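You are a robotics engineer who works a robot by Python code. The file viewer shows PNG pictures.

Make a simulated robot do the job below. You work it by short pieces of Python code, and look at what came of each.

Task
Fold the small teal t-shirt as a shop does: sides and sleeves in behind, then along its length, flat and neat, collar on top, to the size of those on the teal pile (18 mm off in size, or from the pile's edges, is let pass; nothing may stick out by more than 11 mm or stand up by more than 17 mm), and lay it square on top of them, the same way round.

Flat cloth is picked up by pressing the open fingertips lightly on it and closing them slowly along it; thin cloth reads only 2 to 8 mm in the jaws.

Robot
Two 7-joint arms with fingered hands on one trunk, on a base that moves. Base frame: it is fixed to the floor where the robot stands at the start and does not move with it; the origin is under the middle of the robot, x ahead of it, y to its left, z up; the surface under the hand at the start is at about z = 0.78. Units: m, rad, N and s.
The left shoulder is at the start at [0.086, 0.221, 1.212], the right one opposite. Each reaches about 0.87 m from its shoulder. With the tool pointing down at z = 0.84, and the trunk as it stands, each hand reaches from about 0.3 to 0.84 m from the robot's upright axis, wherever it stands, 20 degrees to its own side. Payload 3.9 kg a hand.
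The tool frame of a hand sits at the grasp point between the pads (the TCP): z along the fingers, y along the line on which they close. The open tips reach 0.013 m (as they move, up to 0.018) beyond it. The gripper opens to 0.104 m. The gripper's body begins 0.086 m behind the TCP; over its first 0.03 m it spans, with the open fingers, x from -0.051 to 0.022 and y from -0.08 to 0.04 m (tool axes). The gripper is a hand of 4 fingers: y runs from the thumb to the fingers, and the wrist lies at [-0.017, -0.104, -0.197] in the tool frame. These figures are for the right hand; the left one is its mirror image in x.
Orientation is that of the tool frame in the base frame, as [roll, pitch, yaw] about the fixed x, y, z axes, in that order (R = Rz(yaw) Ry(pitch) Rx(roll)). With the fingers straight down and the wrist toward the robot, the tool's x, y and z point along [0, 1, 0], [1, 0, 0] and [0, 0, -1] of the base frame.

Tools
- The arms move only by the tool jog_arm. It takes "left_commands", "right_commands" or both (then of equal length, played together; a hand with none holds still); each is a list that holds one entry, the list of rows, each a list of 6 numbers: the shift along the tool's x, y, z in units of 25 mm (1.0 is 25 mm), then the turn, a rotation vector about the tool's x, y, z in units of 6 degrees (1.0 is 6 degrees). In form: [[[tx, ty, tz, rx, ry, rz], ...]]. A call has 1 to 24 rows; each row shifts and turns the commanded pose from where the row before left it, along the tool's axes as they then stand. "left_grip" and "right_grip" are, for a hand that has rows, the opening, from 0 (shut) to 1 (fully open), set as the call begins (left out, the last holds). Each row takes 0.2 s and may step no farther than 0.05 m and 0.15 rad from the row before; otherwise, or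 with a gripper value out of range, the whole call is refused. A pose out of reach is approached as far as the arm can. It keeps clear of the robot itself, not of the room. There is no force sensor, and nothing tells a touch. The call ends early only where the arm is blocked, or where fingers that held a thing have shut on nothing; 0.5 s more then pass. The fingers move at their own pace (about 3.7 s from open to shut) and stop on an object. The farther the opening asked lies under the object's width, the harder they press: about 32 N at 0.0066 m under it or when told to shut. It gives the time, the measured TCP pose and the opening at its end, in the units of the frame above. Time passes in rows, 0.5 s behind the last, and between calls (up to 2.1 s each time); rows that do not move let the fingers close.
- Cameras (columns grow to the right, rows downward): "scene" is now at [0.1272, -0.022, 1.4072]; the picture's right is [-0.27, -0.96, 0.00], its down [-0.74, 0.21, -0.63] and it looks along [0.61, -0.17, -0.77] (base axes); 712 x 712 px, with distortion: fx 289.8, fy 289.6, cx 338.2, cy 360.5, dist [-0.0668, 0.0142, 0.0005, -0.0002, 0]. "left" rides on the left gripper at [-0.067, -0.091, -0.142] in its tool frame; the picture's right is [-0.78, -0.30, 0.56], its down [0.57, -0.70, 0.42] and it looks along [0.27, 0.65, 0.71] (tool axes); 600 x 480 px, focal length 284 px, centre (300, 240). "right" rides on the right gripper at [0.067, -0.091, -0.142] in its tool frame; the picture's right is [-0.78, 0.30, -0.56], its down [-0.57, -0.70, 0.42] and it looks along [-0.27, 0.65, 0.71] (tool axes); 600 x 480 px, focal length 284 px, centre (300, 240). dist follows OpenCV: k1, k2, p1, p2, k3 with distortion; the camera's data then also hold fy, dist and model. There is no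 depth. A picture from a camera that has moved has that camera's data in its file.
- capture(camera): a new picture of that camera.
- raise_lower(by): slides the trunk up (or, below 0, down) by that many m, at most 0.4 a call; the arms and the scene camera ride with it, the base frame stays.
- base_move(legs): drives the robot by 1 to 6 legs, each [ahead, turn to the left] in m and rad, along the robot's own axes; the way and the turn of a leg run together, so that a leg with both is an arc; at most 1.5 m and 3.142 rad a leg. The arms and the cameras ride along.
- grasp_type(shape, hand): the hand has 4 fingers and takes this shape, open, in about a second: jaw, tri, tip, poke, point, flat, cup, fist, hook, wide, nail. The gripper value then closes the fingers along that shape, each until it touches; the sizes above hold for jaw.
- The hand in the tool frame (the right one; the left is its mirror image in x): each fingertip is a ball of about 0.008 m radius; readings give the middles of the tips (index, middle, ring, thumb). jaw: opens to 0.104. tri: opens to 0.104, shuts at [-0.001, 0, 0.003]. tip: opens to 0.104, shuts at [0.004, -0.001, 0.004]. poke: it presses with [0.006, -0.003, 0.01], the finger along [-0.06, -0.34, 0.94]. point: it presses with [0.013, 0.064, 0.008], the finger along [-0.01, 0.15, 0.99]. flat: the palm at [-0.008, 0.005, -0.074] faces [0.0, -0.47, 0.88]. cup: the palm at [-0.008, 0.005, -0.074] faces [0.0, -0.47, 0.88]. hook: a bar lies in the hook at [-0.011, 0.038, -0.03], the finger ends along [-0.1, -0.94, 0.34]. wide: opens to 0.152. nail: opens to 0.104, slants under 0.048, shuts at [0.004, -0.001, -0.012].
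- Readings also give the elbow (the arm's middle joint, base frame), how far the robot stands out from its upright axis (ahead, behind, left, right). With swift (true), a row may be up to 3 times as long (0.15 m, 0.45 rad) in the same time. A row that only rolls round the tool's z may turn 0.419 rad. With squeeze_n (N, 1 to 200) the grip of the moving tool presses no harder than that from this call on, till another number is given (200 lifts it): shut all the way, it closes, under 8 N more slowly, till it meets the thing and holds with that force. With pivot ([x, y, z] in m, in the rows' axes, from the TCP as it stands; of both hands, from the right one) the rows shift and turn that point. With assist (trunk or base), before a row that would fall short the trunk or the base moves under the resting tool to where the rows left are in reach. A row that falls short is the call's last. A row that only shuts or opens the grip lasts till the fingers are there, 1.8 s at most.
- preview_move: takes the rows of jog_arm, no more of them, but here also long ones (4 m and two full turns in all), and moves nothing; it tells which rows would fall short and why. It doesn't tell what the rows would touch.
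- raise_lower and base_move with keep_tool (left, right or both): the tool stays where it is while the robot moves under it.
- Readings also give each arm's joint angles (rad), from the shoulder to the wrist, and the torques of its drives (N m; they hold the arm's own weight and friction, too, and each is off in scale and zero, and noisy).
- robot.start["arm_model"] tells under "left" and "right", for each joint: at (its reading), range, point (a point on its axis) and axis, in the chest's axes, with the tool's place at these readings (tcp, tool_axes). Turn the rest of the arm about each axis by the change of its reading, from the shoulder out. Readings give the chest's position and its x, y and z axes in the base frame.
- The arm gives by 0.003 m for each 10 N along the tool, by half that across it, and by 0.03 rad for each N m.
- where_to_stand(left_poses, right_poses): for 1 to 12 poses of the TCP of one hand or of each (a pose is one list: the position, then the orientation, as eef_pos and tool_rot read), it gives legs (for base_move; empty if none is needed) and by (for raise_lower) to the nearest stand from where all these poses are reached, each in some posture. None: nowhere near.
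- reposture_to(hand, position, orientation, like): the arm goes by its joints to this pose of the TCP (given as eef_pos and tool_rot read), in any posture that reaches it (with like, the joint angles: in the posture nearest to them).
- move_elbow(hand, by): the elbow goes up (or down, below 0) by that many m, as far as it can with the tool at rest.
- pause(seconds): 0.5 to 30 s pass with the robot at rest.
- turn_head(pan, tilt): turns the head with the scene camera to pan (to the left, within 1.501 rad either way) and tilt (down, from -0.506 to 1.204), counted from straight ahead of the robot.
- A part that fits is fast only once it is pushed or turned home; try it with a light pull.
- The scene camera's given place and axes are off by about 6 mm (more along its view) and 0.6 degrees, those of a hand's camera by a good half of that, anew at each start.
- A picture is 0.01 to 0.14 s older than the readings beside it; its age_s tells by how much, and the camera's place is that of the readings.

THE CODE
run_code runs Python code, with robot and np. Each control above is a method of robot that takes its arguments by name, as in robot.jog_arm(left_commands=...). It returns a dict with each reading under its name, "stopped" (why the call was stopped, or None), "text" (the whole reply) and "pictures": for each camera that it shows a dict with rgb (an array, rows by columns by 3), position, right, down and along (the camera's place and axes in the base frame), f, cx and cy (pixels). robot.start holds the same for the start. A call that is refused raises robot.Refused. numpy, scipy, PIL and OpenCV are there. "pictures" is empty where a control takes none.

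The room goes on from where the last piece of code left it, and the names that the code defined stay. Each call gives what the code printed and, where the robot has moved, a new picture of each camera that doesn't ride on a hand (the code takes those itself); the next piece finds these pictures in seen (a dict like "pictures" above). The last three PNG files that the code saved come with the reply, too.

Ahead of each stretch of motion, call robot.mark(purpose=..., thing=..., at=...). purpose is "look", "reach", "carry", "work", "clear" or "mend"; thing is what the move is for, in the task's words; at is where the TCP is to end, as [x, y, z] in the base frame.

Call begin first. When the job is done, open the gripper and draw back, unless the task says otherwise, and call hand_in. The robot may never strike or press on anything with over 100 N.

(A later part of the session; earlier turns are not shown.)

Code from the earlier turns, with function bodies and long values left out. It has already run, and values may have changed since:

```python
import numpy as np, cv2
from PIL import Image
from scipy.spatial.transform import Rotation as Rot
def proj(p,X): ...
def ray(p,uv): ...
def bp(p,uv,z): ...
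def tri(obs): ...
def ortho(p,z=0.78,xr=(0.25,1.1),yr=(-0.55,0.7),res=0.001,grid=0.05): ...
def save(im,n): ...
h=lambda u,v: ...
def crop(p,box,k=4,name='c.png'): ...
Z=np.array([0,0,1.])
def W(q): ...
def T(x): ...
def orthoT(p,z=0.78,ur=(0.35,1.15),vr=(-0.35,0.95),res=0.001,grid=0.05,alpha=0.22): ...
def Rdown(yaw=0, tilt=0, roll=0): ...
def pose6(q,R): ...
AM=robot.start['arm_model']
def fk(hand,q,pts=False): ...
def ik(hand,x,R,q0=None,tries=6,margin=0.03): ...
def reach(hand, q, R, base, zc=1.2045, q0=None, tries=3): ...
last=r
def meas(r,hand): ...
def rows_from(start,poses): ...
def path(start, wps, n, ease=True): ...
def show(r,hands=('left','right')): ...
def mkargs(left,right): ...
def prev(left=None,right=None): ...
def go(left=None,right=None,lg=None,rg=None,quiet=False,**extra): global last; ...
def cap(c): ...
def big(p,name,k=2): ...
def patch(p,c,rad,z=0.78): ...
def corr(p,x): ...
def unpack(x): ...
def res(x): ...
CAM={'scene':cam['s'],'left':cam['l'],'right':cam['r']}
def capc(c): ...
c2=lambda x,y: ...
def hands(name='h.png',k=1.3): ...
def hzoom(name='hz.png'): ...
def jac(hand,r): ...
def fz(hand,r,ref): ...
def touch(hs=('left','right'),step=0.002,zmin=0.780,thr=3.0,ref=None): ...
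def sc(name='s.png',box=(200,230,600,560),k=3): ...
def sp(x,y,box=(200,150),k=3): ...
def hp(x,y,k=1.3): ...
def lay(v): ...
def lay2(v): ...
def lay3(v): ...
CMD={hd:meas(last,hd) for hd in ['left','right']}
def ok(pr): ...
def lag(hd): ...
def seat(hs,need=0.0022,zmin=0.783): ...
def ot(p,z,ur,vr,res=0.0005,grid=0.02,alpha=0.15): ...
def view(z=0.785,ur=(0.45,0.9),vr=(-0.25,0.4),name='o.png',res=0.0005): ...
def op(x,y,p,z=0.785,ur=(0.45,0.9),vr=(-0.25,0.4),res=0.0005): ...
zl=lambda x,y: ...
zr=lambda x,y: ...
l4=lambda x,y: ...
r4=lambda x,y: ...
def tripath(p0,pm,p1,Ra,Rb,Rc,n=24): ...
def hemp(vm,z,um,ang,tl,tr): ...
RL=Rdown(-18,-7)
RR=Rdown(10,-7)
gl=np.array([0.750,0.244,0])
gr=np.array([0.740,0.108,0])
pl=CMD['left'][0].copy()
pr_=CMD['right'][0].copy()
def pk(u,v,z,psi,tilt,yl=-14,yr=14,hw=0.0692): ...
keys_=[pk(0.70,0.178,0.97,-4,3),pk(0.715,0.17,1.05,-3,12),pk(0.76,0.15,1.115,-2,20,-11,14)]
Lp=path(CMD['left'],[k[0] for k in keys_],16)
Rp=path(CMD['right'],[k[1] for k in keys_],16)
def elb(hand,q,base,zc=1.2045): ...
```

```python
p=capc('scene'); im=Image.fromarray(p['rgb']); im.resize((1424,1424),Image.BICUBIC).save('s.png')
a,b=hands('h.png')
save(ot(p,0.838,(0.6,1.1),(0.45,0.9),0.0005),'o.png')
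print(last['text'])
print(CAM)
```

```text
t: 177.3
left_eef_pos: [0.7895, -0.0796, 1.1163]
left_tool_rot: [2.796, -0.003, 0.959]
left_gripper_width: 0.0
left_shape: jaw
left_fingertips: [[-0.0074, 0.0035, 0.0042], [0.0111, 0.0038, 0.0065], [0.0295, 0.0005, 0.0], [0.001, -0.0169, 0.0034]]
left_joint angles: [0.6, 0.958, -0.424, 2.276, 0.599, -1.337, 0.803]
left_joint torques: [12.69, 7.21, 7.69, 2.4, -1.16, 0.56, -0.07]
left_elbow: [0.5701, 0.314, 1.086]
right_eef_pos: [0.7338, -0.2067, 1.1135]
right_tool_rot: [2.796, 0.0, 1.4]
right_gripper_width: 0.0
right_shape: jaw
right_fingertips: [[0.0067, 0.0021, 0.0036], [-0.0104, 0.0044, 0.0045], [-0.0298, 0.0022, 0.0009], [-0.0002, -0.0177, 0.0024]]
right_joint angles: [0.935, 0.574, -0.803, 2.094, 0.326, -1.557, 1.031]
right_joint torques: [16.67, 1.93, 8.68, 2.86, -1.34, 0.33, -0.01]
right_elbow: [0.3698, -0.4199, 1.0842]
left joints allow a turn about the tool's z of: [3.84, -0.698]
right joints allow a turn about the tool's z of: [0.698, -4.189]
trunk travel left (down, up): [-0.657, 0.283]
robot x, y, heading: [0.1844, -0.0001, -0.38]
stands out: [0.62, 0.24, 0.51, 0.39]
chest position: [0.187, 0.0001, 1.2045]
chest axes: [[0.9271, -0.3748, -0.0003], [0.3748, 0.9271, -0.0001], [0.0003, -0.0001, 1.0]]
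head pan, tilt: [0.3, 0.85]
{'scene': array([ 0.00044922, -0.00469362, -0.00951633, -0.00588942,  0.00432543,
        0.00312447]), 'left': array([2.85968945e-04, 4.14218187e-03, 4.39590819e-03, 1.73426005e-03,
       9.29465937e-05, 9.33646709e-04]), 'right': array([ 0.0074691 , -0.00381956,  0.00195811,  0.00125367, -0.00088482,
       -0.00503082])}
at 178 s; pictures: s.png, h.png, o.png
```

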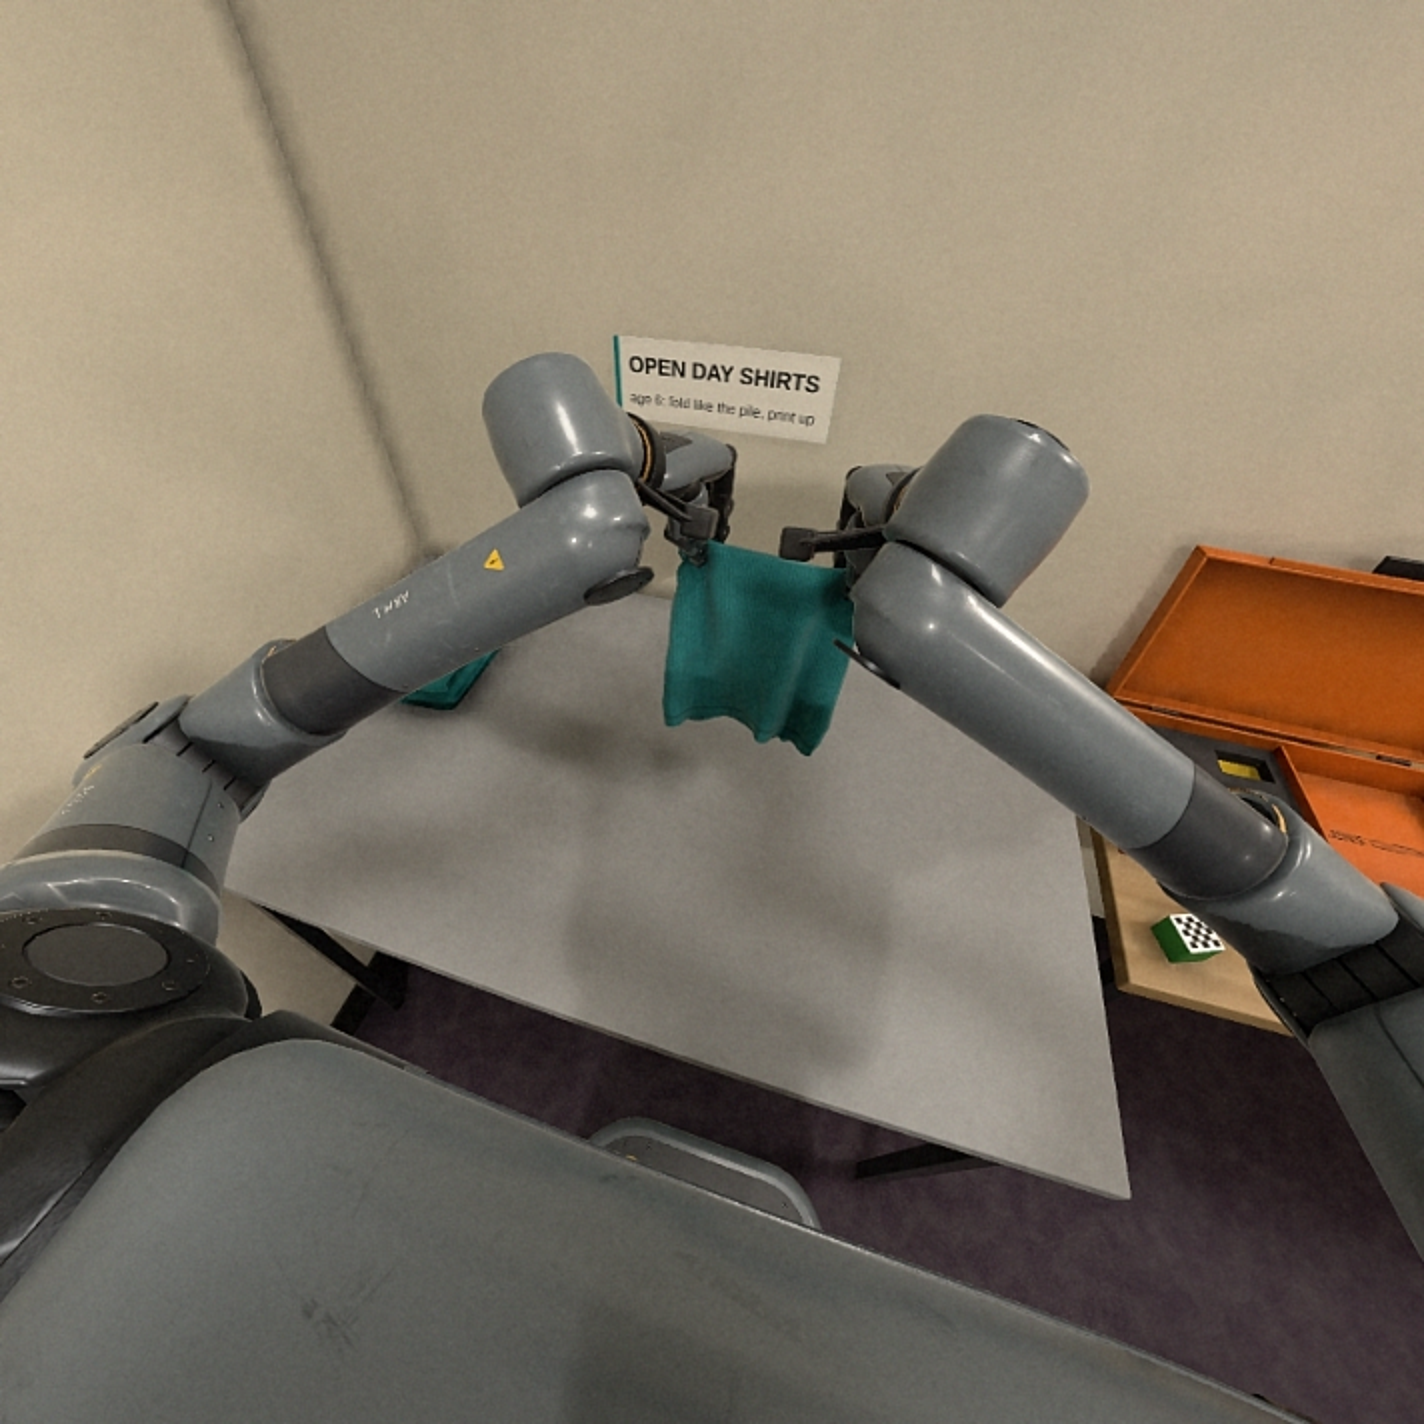

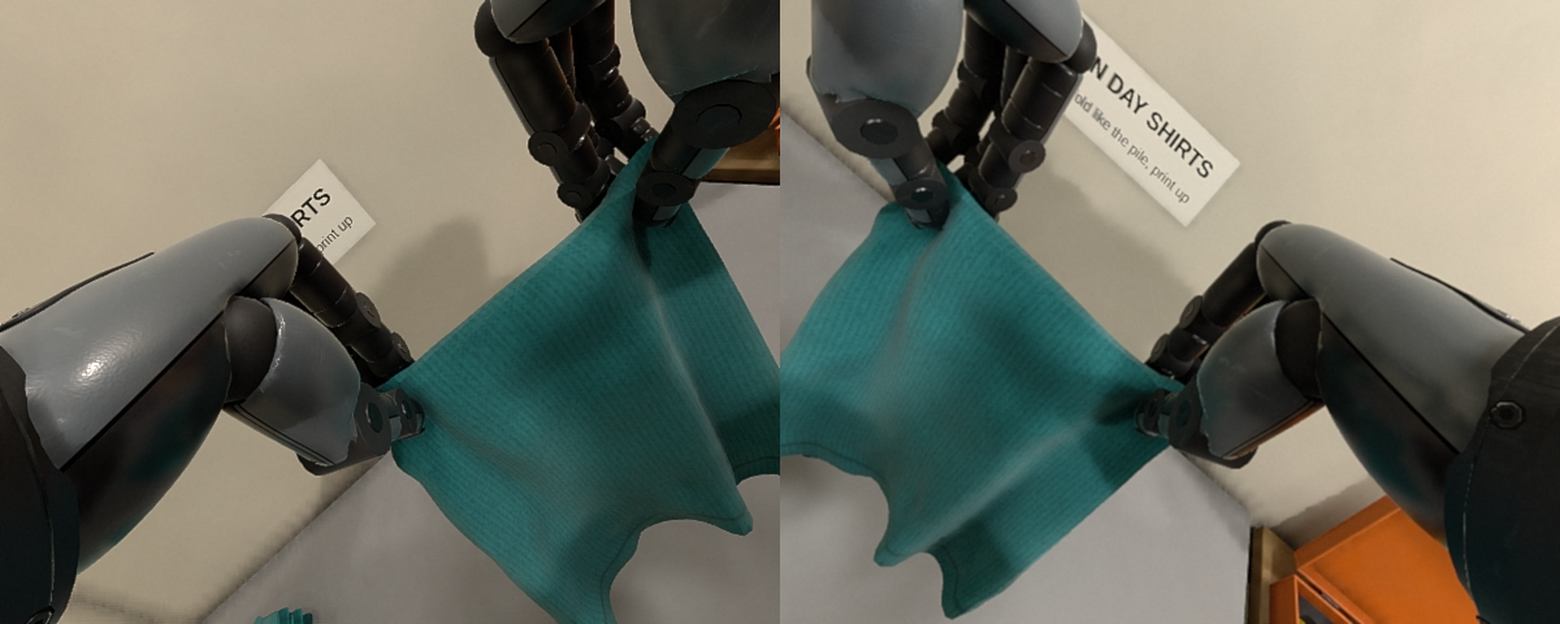

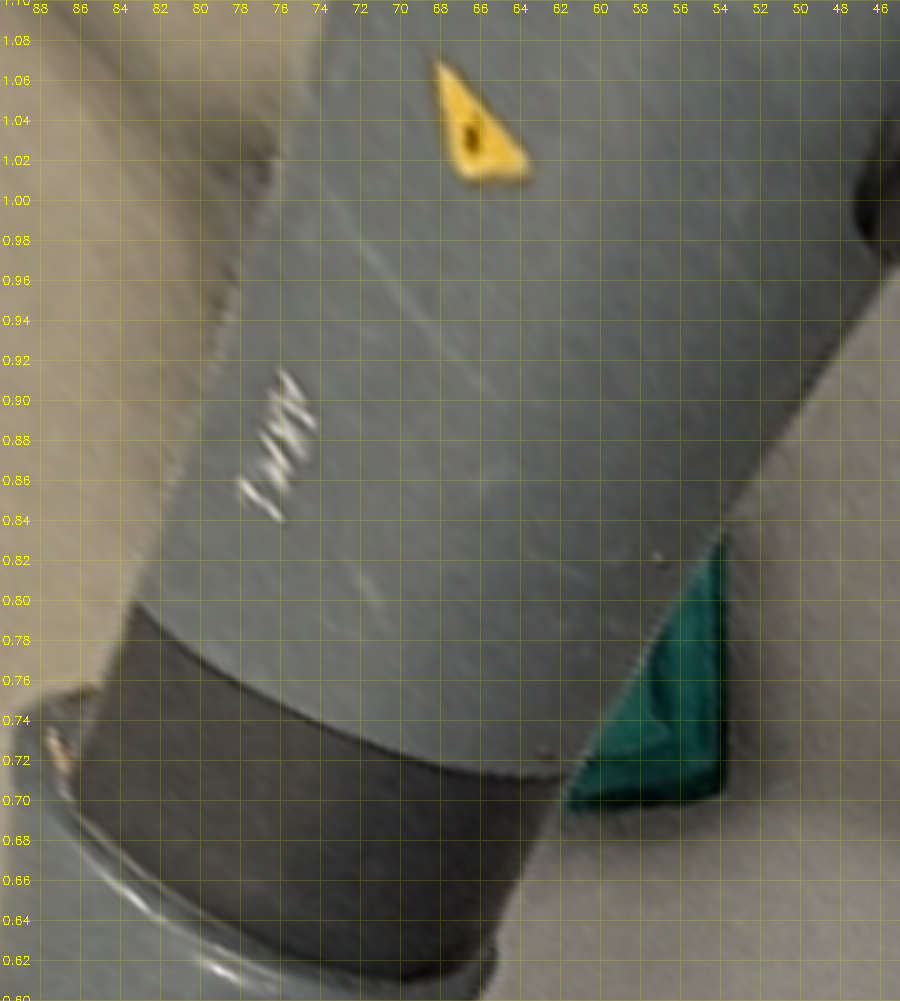

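```python
for hdg,dist in [(38,0.22),(40,0.22),(42,0.23)]:
    base=(0.171+dist*np.cos(np.radians(hdg)),0.068+dist*np.sin(np.radians(hdg)),hdg)
    print('base',np.round(base,3))
    ql=np.array(last['left_joint angles']); qr=np.array(last['right_joint angles'])
    print(' elbows now', np.round(elb('left',ql,base),3).tolist())
    for k in [pk(0.975,0.68,1.085,2,25,-2,20),pk(0.86,0.68,0.96,2,32,-2,20),pk(0.745,0.68,0.86,2,40,-2,20)]:
        a=reach('left',k[0][0],k[0][1],base,q0=ql); b=reach('right',k[1][0],k[1][1],base,q0=qr)
        print('  ',a,b)
```

```text
base [ 0.344  0.203 38.   ]
 elbows now [[0.305, 0.367, 1.205], [0.272, 0.429, 1.208], [0.261, 0.506, 1.17], [0.264, 0.692, 1.086], [0.367, 0.674, 1.127], [0.558, 0.63, 1.266], [0.6, 0.65, 1.236]]
   (np.float64(1.0348727195523805e-05), array([ 1.22030449,  0.42909523, -0.60192597,  0.94578482,  1.12584569,
       -0.781172  , -0.18524868])) (np.float64(1.3171951879582423e-06), array([ 1.09317939,  0.48514314, -0.89667407,  1.4522774 ,  0.1145468 ,
       -1.42712057,  1.26810536]))
   (np.float64(5.976586799400694e-06), array([ 0.67313173,  0.70509842, -0.61520994,  1.52209145,  1.03539406,
       -0.50054998, -0.0910676 ])) (np.float64(2.0266327410044074e-06), array([ 0.87948018,  0.38652043, -1.16711145,  1.5641848 , -0.25482539,
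       -1.51818605,  1.58693591]))
   (np.float64(3.0362102352503177e-05), array([ 0.20452036,  0.71239399, -0.35312616,  1.69257725,  1.47890225,
       -0.37516528, -0.76252009])) (np.float64(3.142347242728885e-06), array([ 0.80253378,  0.17981826, -1.4929322 ,  1.37699108, -0.48078123,
       -1.66133704,  1.89690993]))
base [ 0.34   0.209 40.   ]
 elbows now [[0.294, 0.372, 1.205], [0.259, 0.432, 1.208], [0.246, 0.508, 1.17], [0.242, 0.695, 1.086], [0.346, 0.68, 1.127], [0.538, 0.643, 1.266], [0.579, 0.665, 1.236]]
   (np.float64(2.3706772151032186e-05), array([ 1.28566832,  0.36628743, -0.6486434 ,  0.85421188,  1.16949252,
       -0.750383  , -0.21229031])) (np.float64(1.119501136322843e-06), array([ 1.05008371,  0.54660714, -0.86491227,  1.50776518,  0.1131808 ,
       -1.44053197,  1.26054783]))
   (np.float64(5.977772022228276e-06), array([ 0.71944077,  0.64779682, -0.64986922,  1.48186165,  1.02119045,
       -0.50191415, -0.09180361])) (np.float64(1.9467567841750263e-06), array([ 0.84117752,  0.44696665, -1.13962923,  1.61788372, -0.26334282,
       -1.52841551,  1.58132699]))
   (np.float64(2.2592453099130562e-05), array([ 0.25125294,  0.66976969, -0.39685738,  1.67053806,  1.42856315,
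       -0.3793223 , -0.73490453])) (np.float64(3.0018798890878663e-06), array([ 0.77402648,  0.24144519, -1.47082323,  1.43247342, -0.49788496,
       -1.67650101,  1.89160197]))
base [ 0.342  0.222 42.   ]
 elbows now [[0.291, 0.383, 1.205], [0.254, 0.441, 1.208], [0.238, 0.517, 1.17], [0.227, 0.704, 1.086], [0.332, 0.692, 1.127], [0.525, 0.663, 1.266], [0.566, 0.685, 1.236]]
   (np.float64(3.577908370452213e-05), array([ 1.33154868,  0.37148879, -0.79621521,  0.87250003,  1.2477421 ,
       -0.69148176, -0.14657308])) (np.float64(8.656819393411232e-07), array([ 0.98611871,  0.61828219, -0.824759  ,  1.60587023,  0.10740201,
       -1.47602341,  1.25611604]))
   (np.float64(5.587561721552647e-06), array([ 0.74398848,  0.61773374, -0.70006812,  1.48866386,  0.97356404,
       -0.49180949, -0.03857486])) (np.float64(1.8720207991562367e-06), array([ 0.78657754,  0.51511942, -1.11465411,  1.70476301, -0.28043495,
       -1.55868777,  1.57703259]))
   (np.float64(4.961336284047441e-06), array([ 0.45231794,  0.89208628, -0.91285891,  1.60277356,  0.52783776,
        0.08548984,  0.40899638])) (np.float64(2.8534008564170293e-06), array([ 0.73236625,  0.3070478 , -1.45685715,  1.51220725, -0.52475838,
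       -1.71192215,  1.88564828]))
at 178 s; pictures: none, as the robot has not moved
```

```python
robot.mark(purpose='carry',thing='small teal t-shirt',at=list(W([0.76,0.63,1.115])))
r=robot.base_move(legs=[[0.0,0.65],[0.22,0.0]]); last=r
print(r['text'])
CMD={hd:meas(last,hd) for hd in ('left','right')}
show(r)
xyh=r['robot x, y, heading']; print(T([xyh[0],xyh[1],0]),np.degrees(xyh[2])+21.7)
p=capc('scene'); im=Image.fromarray(p['rgb']); im.resize((1424,1424),Image.BICUBIC).save('s.png')
a,b=hands('h.png')
```

```text
t: 182.4
left_eef_pos: [0.9305, 0.3569, 1.1152]
left_tool_rot: [2.794, -0.003, 1.607]
left_gripper_width: 0.0
left_shape: jaw
left_fingertips: [[-0.0071, 0.0017, 0.0037], [0.0117, 0.0051, 0.006], [0.0283, -0.0004, 0.0011], [0.003, -0.0162, 0.0014]]
left_joint angles: [0.6, 0.958, -0.426, 2.276, 0.597, -1.335, 0.803]
left_joint torques: [13.54, 7.43, 7.32, 2.18, -1.01, 0.51, -0.09]
left_elbow: [0.5161, 0.5389, 1.0851]
right_eef_pos: [0.9625, 0.2227, 1.1126]
right_tool_rot: [2.798, -0.002, 2.044]
right_gripper_width: 0.0
right_shape: jaw
right_fingertips: [[0.0071, 0.0044, 0.0038], [-0.0106, 0.003, 0.0049], [-0.0283, 0.0011, 0.0001], [0.0025, -0.0173, 0.0027]]
right_joint angles: [0.934, 0.572, -0.805, 2.093, 0.323, -1.557, 1.031]
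right_joint torques: [16.65, 1.88, 8.81, 3.42, -1.25, 0.31, -0.08]
right_elbow: [0.7991, -0.167, 1.084]
trunk travel left (down, up): [-0.657, 0.283]
robot x, y, heading: [0.3984, 0.0547, 0.261]
stands out: [0.63, 0.24, 0.51, 0.39]
chest position: [0.4014, 0.058, 1.2044]
chest axes: [[0.9657, 0.2595, -0.0017], [-0.2595, 0.9657, -0.0001], [0.0016, 0.0005, 1.0]]
head pan, tilt: [0.3, 0.85]
t 182.4 stopped None chest z 1.2044
left pos [0.7326 0.6757 1.1152] err mm [0. 0. 0.] rot err [0. 0. 0.] w 0.0
   tips [[-0.0071, 0.0017, 0.0037], [0.0117, 0.0051, 0.006], [0.0283, -0.0004, 0.0011], [0.003, -0.0162, 0.0014]]
   q [0.6, 0.958, -0.426, 2.276, 0.597, -1.335, 0.803] tq [13.54, 7.43, 7.32, 2.18, -1.01, 0.51, -0.09] elbow [0.28  0.692 1.085]
right pos [0.8119 0.5628 1.1126] err mm [0. 0. 0.] rot err [0. 0. 0.] w 0.0
   tips [[0.0071, 0.0044, 0.0038], [-0.0106, 0.003, 0.0049], [-0.0283, 0.0011, 0.0001], [0.0025, -0.0173, 0.0027]]
   q [0.934, 0.572, -0.805, 2.093, 0.323, -1.557, 1.031] tq [16.65, 1.88, 8.81, 3.42, -1.25, 0.31, -0.08] elbow [0.804 0.14  1.084]
[0.34994127 0.19813066 0.        ] 36.654198452914486
at 184 s; pictures: scene, s.png, h.png
```

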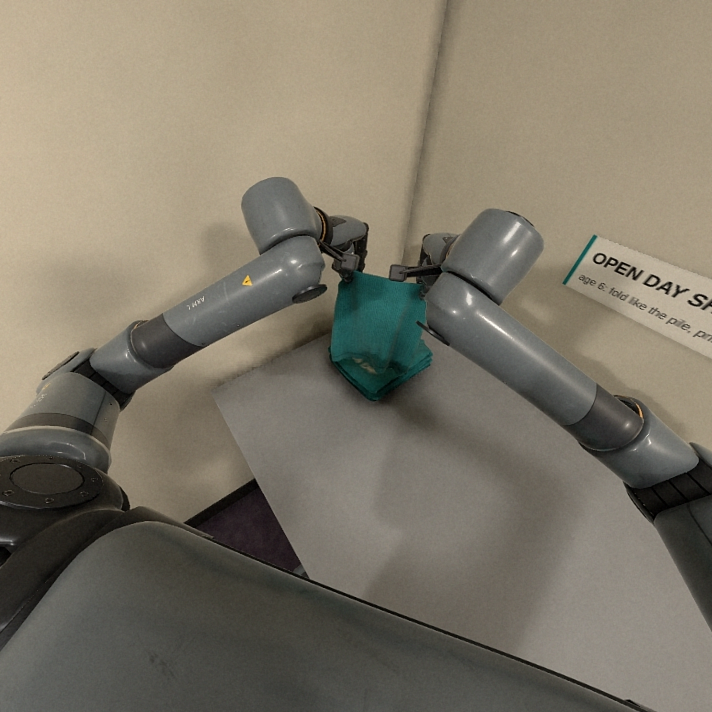

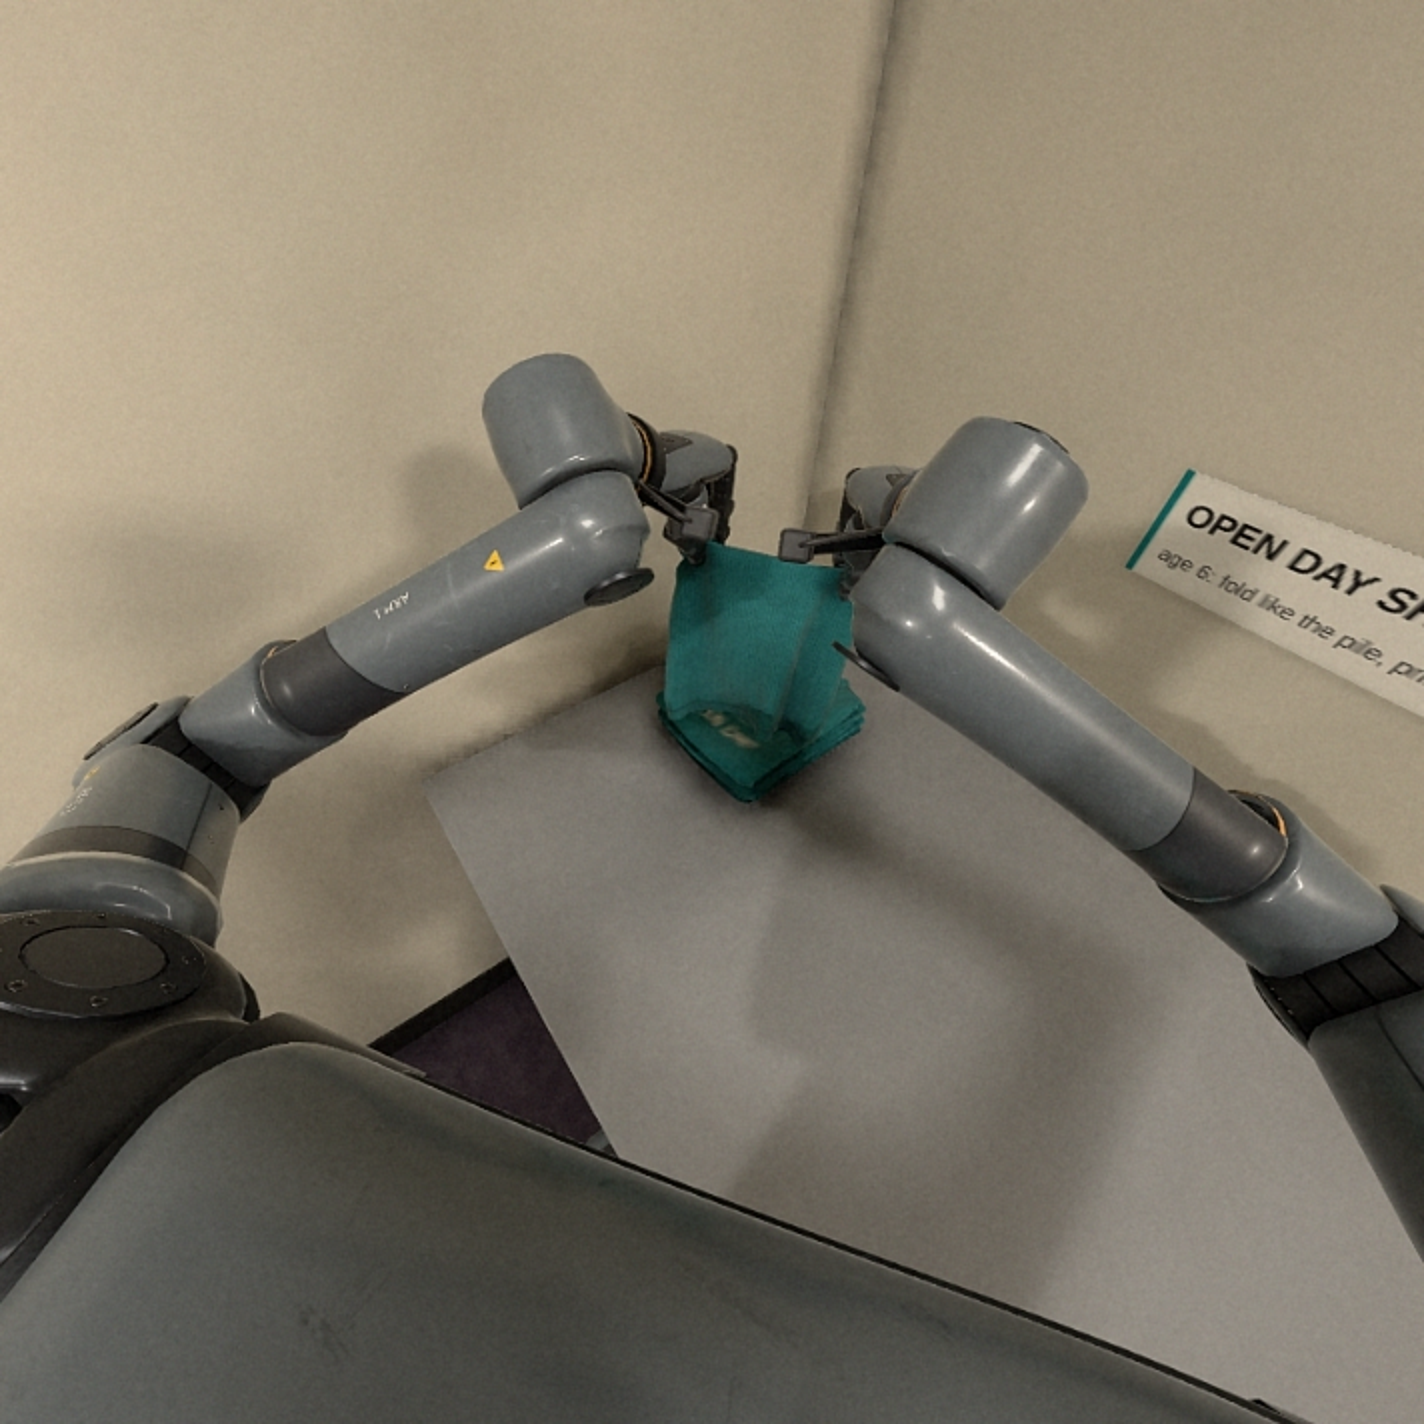

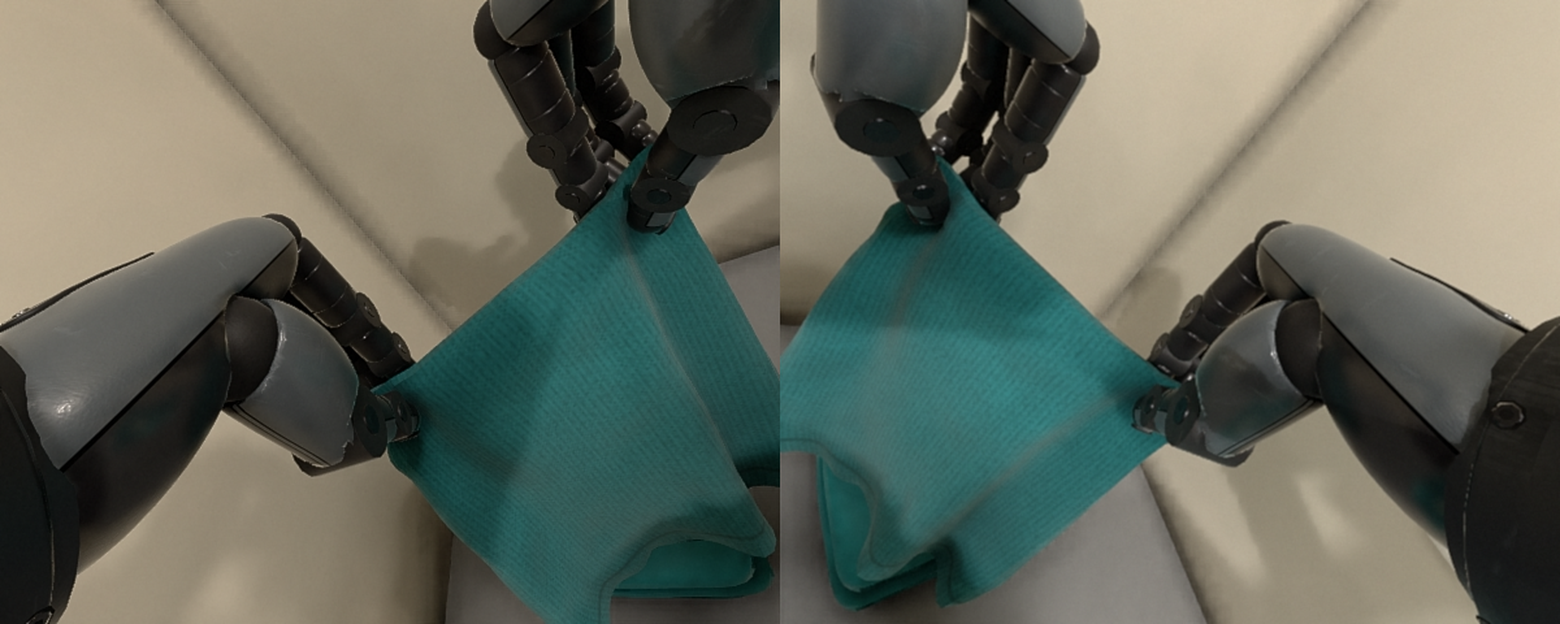

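```python
PB=p
def line2d(p,uvs):
    d=ray(p,uvs); d=np.array([T(x) for x in d]); o=T(p['position'])
    d2=d[:,:2]/np.linalg.norm(d[:,:2],axis=1)[:,None]
    return o[:2],d2
print(line2d(p,[(405,250),(425,120),(443,10)]))
print(line2d(a,[(150/1.3,0),(300/1.3,168/1.3),(440/1.3,320/1.3)]))
print(line2d(b,[((1372-780)/1.3,0),((1235-780)/1.3,160/1.3),((1105-780)/1.3,312/1.3)]))
print(T(bp(p,[(213,391),(300,347),(280,520)],0.781)))
print(T(bp(p,[(186,522),(255,486)],0.0)))
save(ot(p,0.838,(0.66,1.04),(0.5,0.86),0.0004),'o.png')
crop(p,(310,320,450,420),9,'c.png')
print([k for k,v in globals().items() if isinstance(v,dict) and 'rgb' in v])
```

```text
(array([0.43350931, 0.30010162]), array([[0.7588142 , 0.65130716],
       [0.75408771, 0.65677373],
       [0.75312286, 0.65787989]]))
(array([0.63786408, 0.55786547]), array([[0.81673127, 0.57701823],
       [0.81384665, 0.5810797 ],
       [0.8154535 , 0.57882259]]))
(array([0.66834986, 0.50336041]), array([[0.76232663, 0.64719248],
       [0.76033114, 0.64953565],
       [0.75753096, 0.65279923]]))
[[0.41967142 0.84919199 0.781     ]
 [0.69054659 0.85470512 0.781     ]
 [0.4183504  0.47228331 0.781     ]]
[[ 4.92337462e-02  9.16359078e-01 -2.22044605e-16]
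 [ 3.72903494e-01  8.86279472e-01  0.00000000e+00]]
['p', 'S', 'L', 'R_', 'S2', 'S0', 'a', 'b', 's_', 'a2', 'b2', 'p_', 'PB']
at 184 s; pictures: o.png, c.png
```

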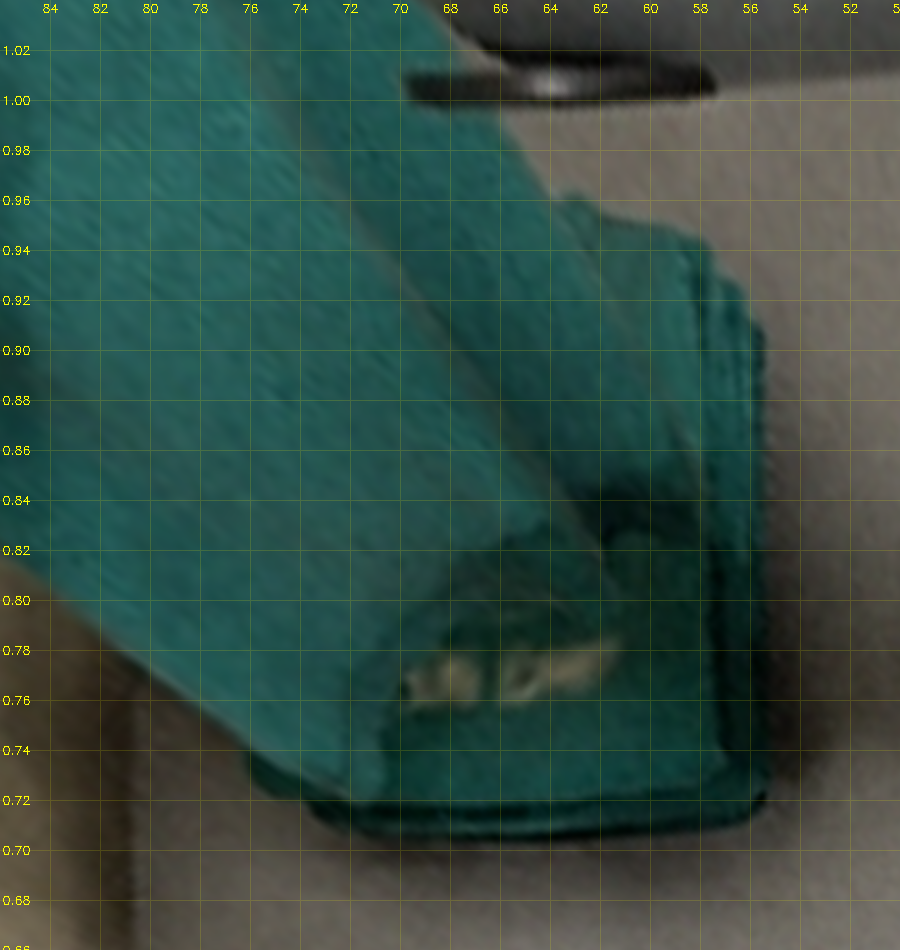

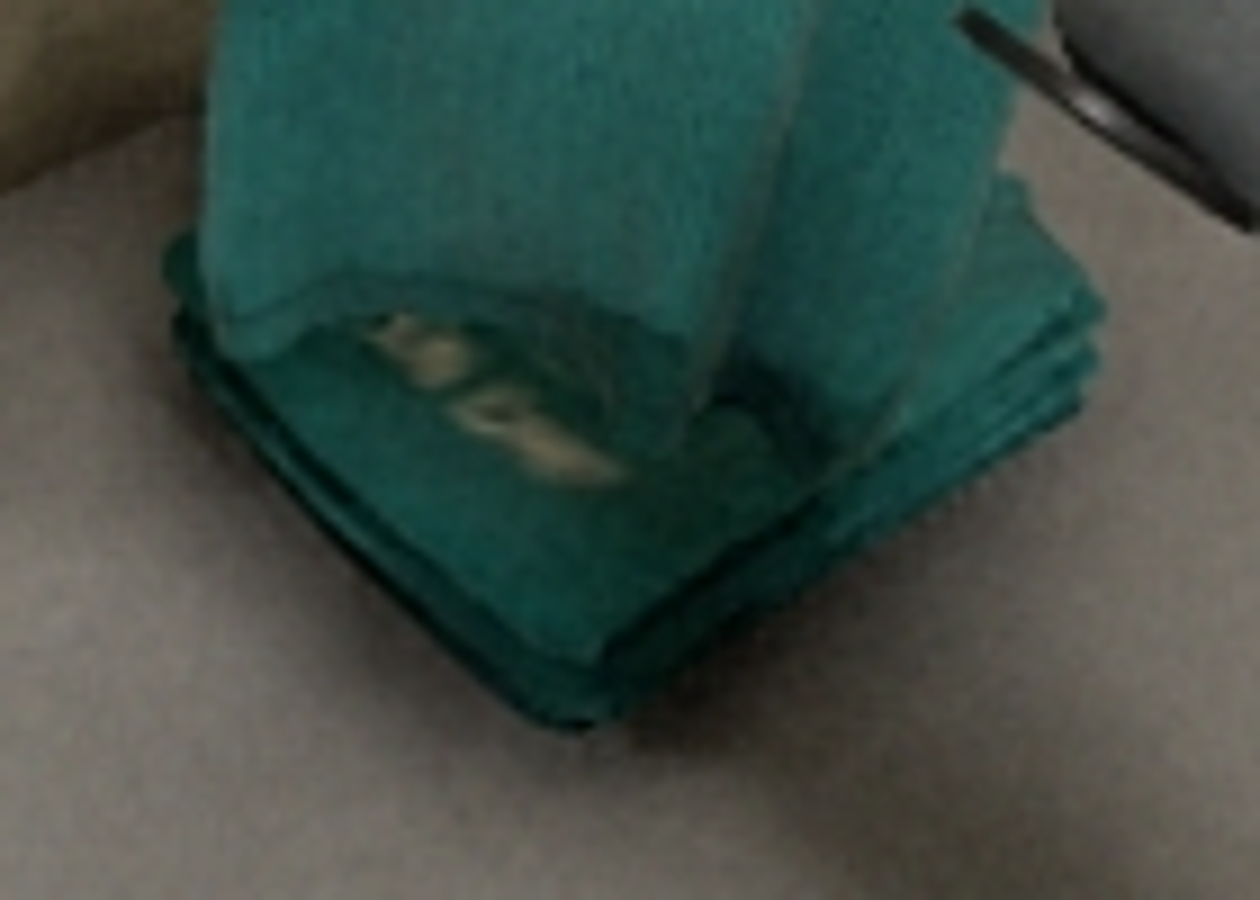

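```python
BASE=(0.34994,0.19813,36.65)
def chk(keys,n=None):
    ql=np.array(last['left_joint angles']); qr=np.array(last['right_joint angles'])
    for k in keys:
        a=reach('left',k[0][0],k[0][1],BASE,q0=ql); b=reach('right',k[1][0],k[1][1],BASE,q0=qr); ql,qr=a[1],b[1]
        print(round(a[0],4),np.round(ql,2),np.round(elb('left',ql,BASE)[[3,5]],2).tolist(),'|',round(b[0],4),np.round(qr,2),np.round(elb('right',qr,BASE)[[3,5]],2).tolist())
print(AM['left']['range']); print(AM['right']['range'])
keys=[pk(0.88,0.665,1.115,16,22,-9,15),pk(0.99,0.68,1.10,2,25,-6,17),pk(0.96,0.68,1.055,2,28,-6,17),pk(0.86,0.68,0.96,2,40,-6,17),pk(0.79,0.68,0.895,2,50,-6,17),pk(0.762,0.68,0.872,2,55,-6,17)]
chk(keys)
Lp=path(CMD['left'],[k[0] for k in keys],24); Rp=path(CMD['right'],[k[1] for k in keys],24)
pr=prev(Lp,Rp)
```

```text
[[-1.15192, 2.96706], [-0.40143, 2.56563], [-2.56563, 2.56563], [0.03491, 2.51327], [-2.86234, 2.86234], [-2.00713, 2.00713], [-3.00197, 3.00197]]
[[-1.15192, 2.96706], [-0.40143, 2.56563], [-2.56563, 2.56563], [0.03491, 2.51327], [-2.86234, 2.86234], [-2.00713, 2.00713], [-3.00197, 3.00197]]
0.0 [ 0.89  0.75 -0.5   1.67  0.89 -1.02  0.27] [[0.38, 0.68, 1.11], [0.69, 0.73, 1.26]] | 0.0 [ 1.08  0.47 -0.86  1.71  0.2  -1.56  1.18] [[0.8, 0.18, 1.11], [0.76, 0.5, 1.26]]
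0.0 [ 1.29  0.4  -0.5   0.79  1.22 -0.85 -0.39] [[0.5, 0.62, 1.17], [0.81, 0.78, 1.23]] | 0.0 [ 1.17  0.42 -0.91  1.34  0.13 -1.44  1.28] [[0.8, 0.21, 1.13], [0.83, 0.54, 1.23]]
0.0 [ 1.05  0.47 -0.47  1.08  1.16 -0.79 -0.34] [[0.46, 0.64, 1.11], [0.77, 0.78, 1.18]] | 0.0 [ 1.08  0.41 -0.99  1.42  0.   -1.45  1.39] [[0.79, 0.2, 1.1], [0.79, 0.53, 1.18]]
0.0 [ 0.55  0.63 -0.38  1.52  1.32 -0.52 -0.54] [[0.33, 0.64, 1.02], [0.65, 0.78, 1.04]] | 0.0 [ 0.92  0.31 -1.27  1.46 -0.37 -1.56  1.7 ] [[0.76, 0.19, 1.04], [0.67, 0.53, 1.04]]
0.0 [ 0.25  0.52 -0.12  1.55  1.77 -0.58 -1.19] [[0.28, 0.59, 0.97], [0.57, 0.78, 0.94]] | 0.0 [ 0.85  0.16 -1.49  1.27 -0.59 -1.67  1.92] [[0.71, 0.21, 1.01], [0.59, 0.52, 0.94]]
0.0 [ 0.17  0.42  0.02  1.5   1.91 -0.71 -1.44] [[0.27, 0.56, 0.95], [0.54, 0.78, 0.9]] | 0.0 [ 0.82  0.06 -1.57  1.13 -0.66 -1.72  2.  ] [[0.69, 0.22, 1.0], [0.56, 0.52, 0.9]]
every row is in reach
left fingertips at the last pose, as now bent (base frame): [[0.982, 0.406, 0.872], [0.993, 0.421, 0.874], [0.995, 0.44, 0.872], [0.976, 0.421, 0.859]]
right fingertips at the last pose, as now bent (base frame): [[0.941, 0.291, 0.874], [0.94, 0.273, 0.872], [0.934, 0.256, 0.874], [0.928, 0.287, 0.857]]
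at 185 s; pictures: scene
```

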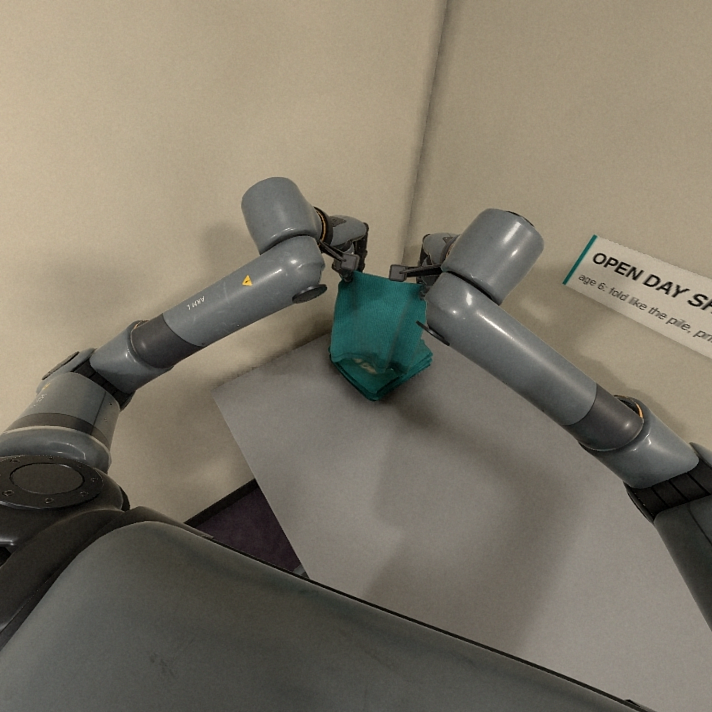

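```python
keys=[pk(0.89,0.66,1.118,16,22,-8,16),pk(0.99,0.678,1.10,2,25,-3,18)]
Lp=path(CMD['left'],[k[0] for k in keys],16); Rp=path(CMD['right'],[k[1] for k in keys],16)
print([round(np.linalg.norm(l[0]-r_[0]),4) for l,r_ in zip(Lp,Rp)])
pr=prev(Lp,Rp)
if ok(pr):
    robot.mark(purpose='carry',thing='small teal t-shirt',at=list(W([0.99,0.678,1.10])))
    go(Lp,Rp)
    p=capc('scene'); PC=p; crop(p,(220,150,580,450),4,'s.png')
    a,b=hands('h.png')
    save(ot(p,0.83,(0.66,1.04),(0.5,0.86),0.0004),'o.png')
```

```text
[np.float64(0.1381), np.float64(0.1382), np.float64(0.1383), np.float64(0.1385), np.float64(0.1386), np.float64(0.1387), np.float64(0.1388), np.float64(0.1387), np.float64(0.1385), np.float64(0.1383), np.float64(0.1382), np.float64(0.1382), np.float64(0.1383), np.float64(0.1383), np.float64(0.1384), np.float64(0.1384)]
every row is in reach
left fingertips at the last pose, as now bent (base frame): [[1.193, 0.32, 1.098], [1.203, 0.336, 1.098], [1.204, 0.355, 1.1], [1.181, 0.336, 1.092]]
right fingertips at the last pose, as now bent (base frame): [[1.151, 0.205, 1.1], [1.15, 0.187, 1.098], [1.146, 0.169, 1.102], [1.132, 0.201, 1.092]]
t 188.3 stopped None chest z 1.2043
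left pos [0.9865 0.7458 1.1008] err mm [-1.1 -1.4  0.8] rot err [-0.002 -0.     0.004] w 0.0
   tips [[-0.0071, 0.0031, 0.0041], [0.0117, 0.0051, 0.006], [0.0291, -0.0003, 0.0002], [0.0016, -0.0157, 0.0022]]
   q [1.255, 0.457, -0.613, 0.923, 1.173, -0.794, -0.199] tq [23.32, 8.06, 5.14, 4.78, -0.52, 1.27, -0.01] elbow [0.488 0.636 1.163]
right pos [0.9907 0.6083 1.1019] err mm [-1.7 -0.5  1.9] rot err [ 0.004 -0.002  0.002] w 0.0
   tips [[0.0071, 0.0044, 0.0038], [-0.0112, 0.0039, 0.0053], [-0.0284, 0.0013, 0.0011], [-0.0004, -0.0175, 0.0031]]
   q [1.136, 0.431, -0.874, 1.388, 0.106, -1.442, 1.25] tq [20.38, 3.77, 8.05, 4.46, -1.35, 0.21, 0.08] elbow [0.797 0.204 1.12 ]
at 189 s; pictures: scene, s.png, h.png, o.png
```

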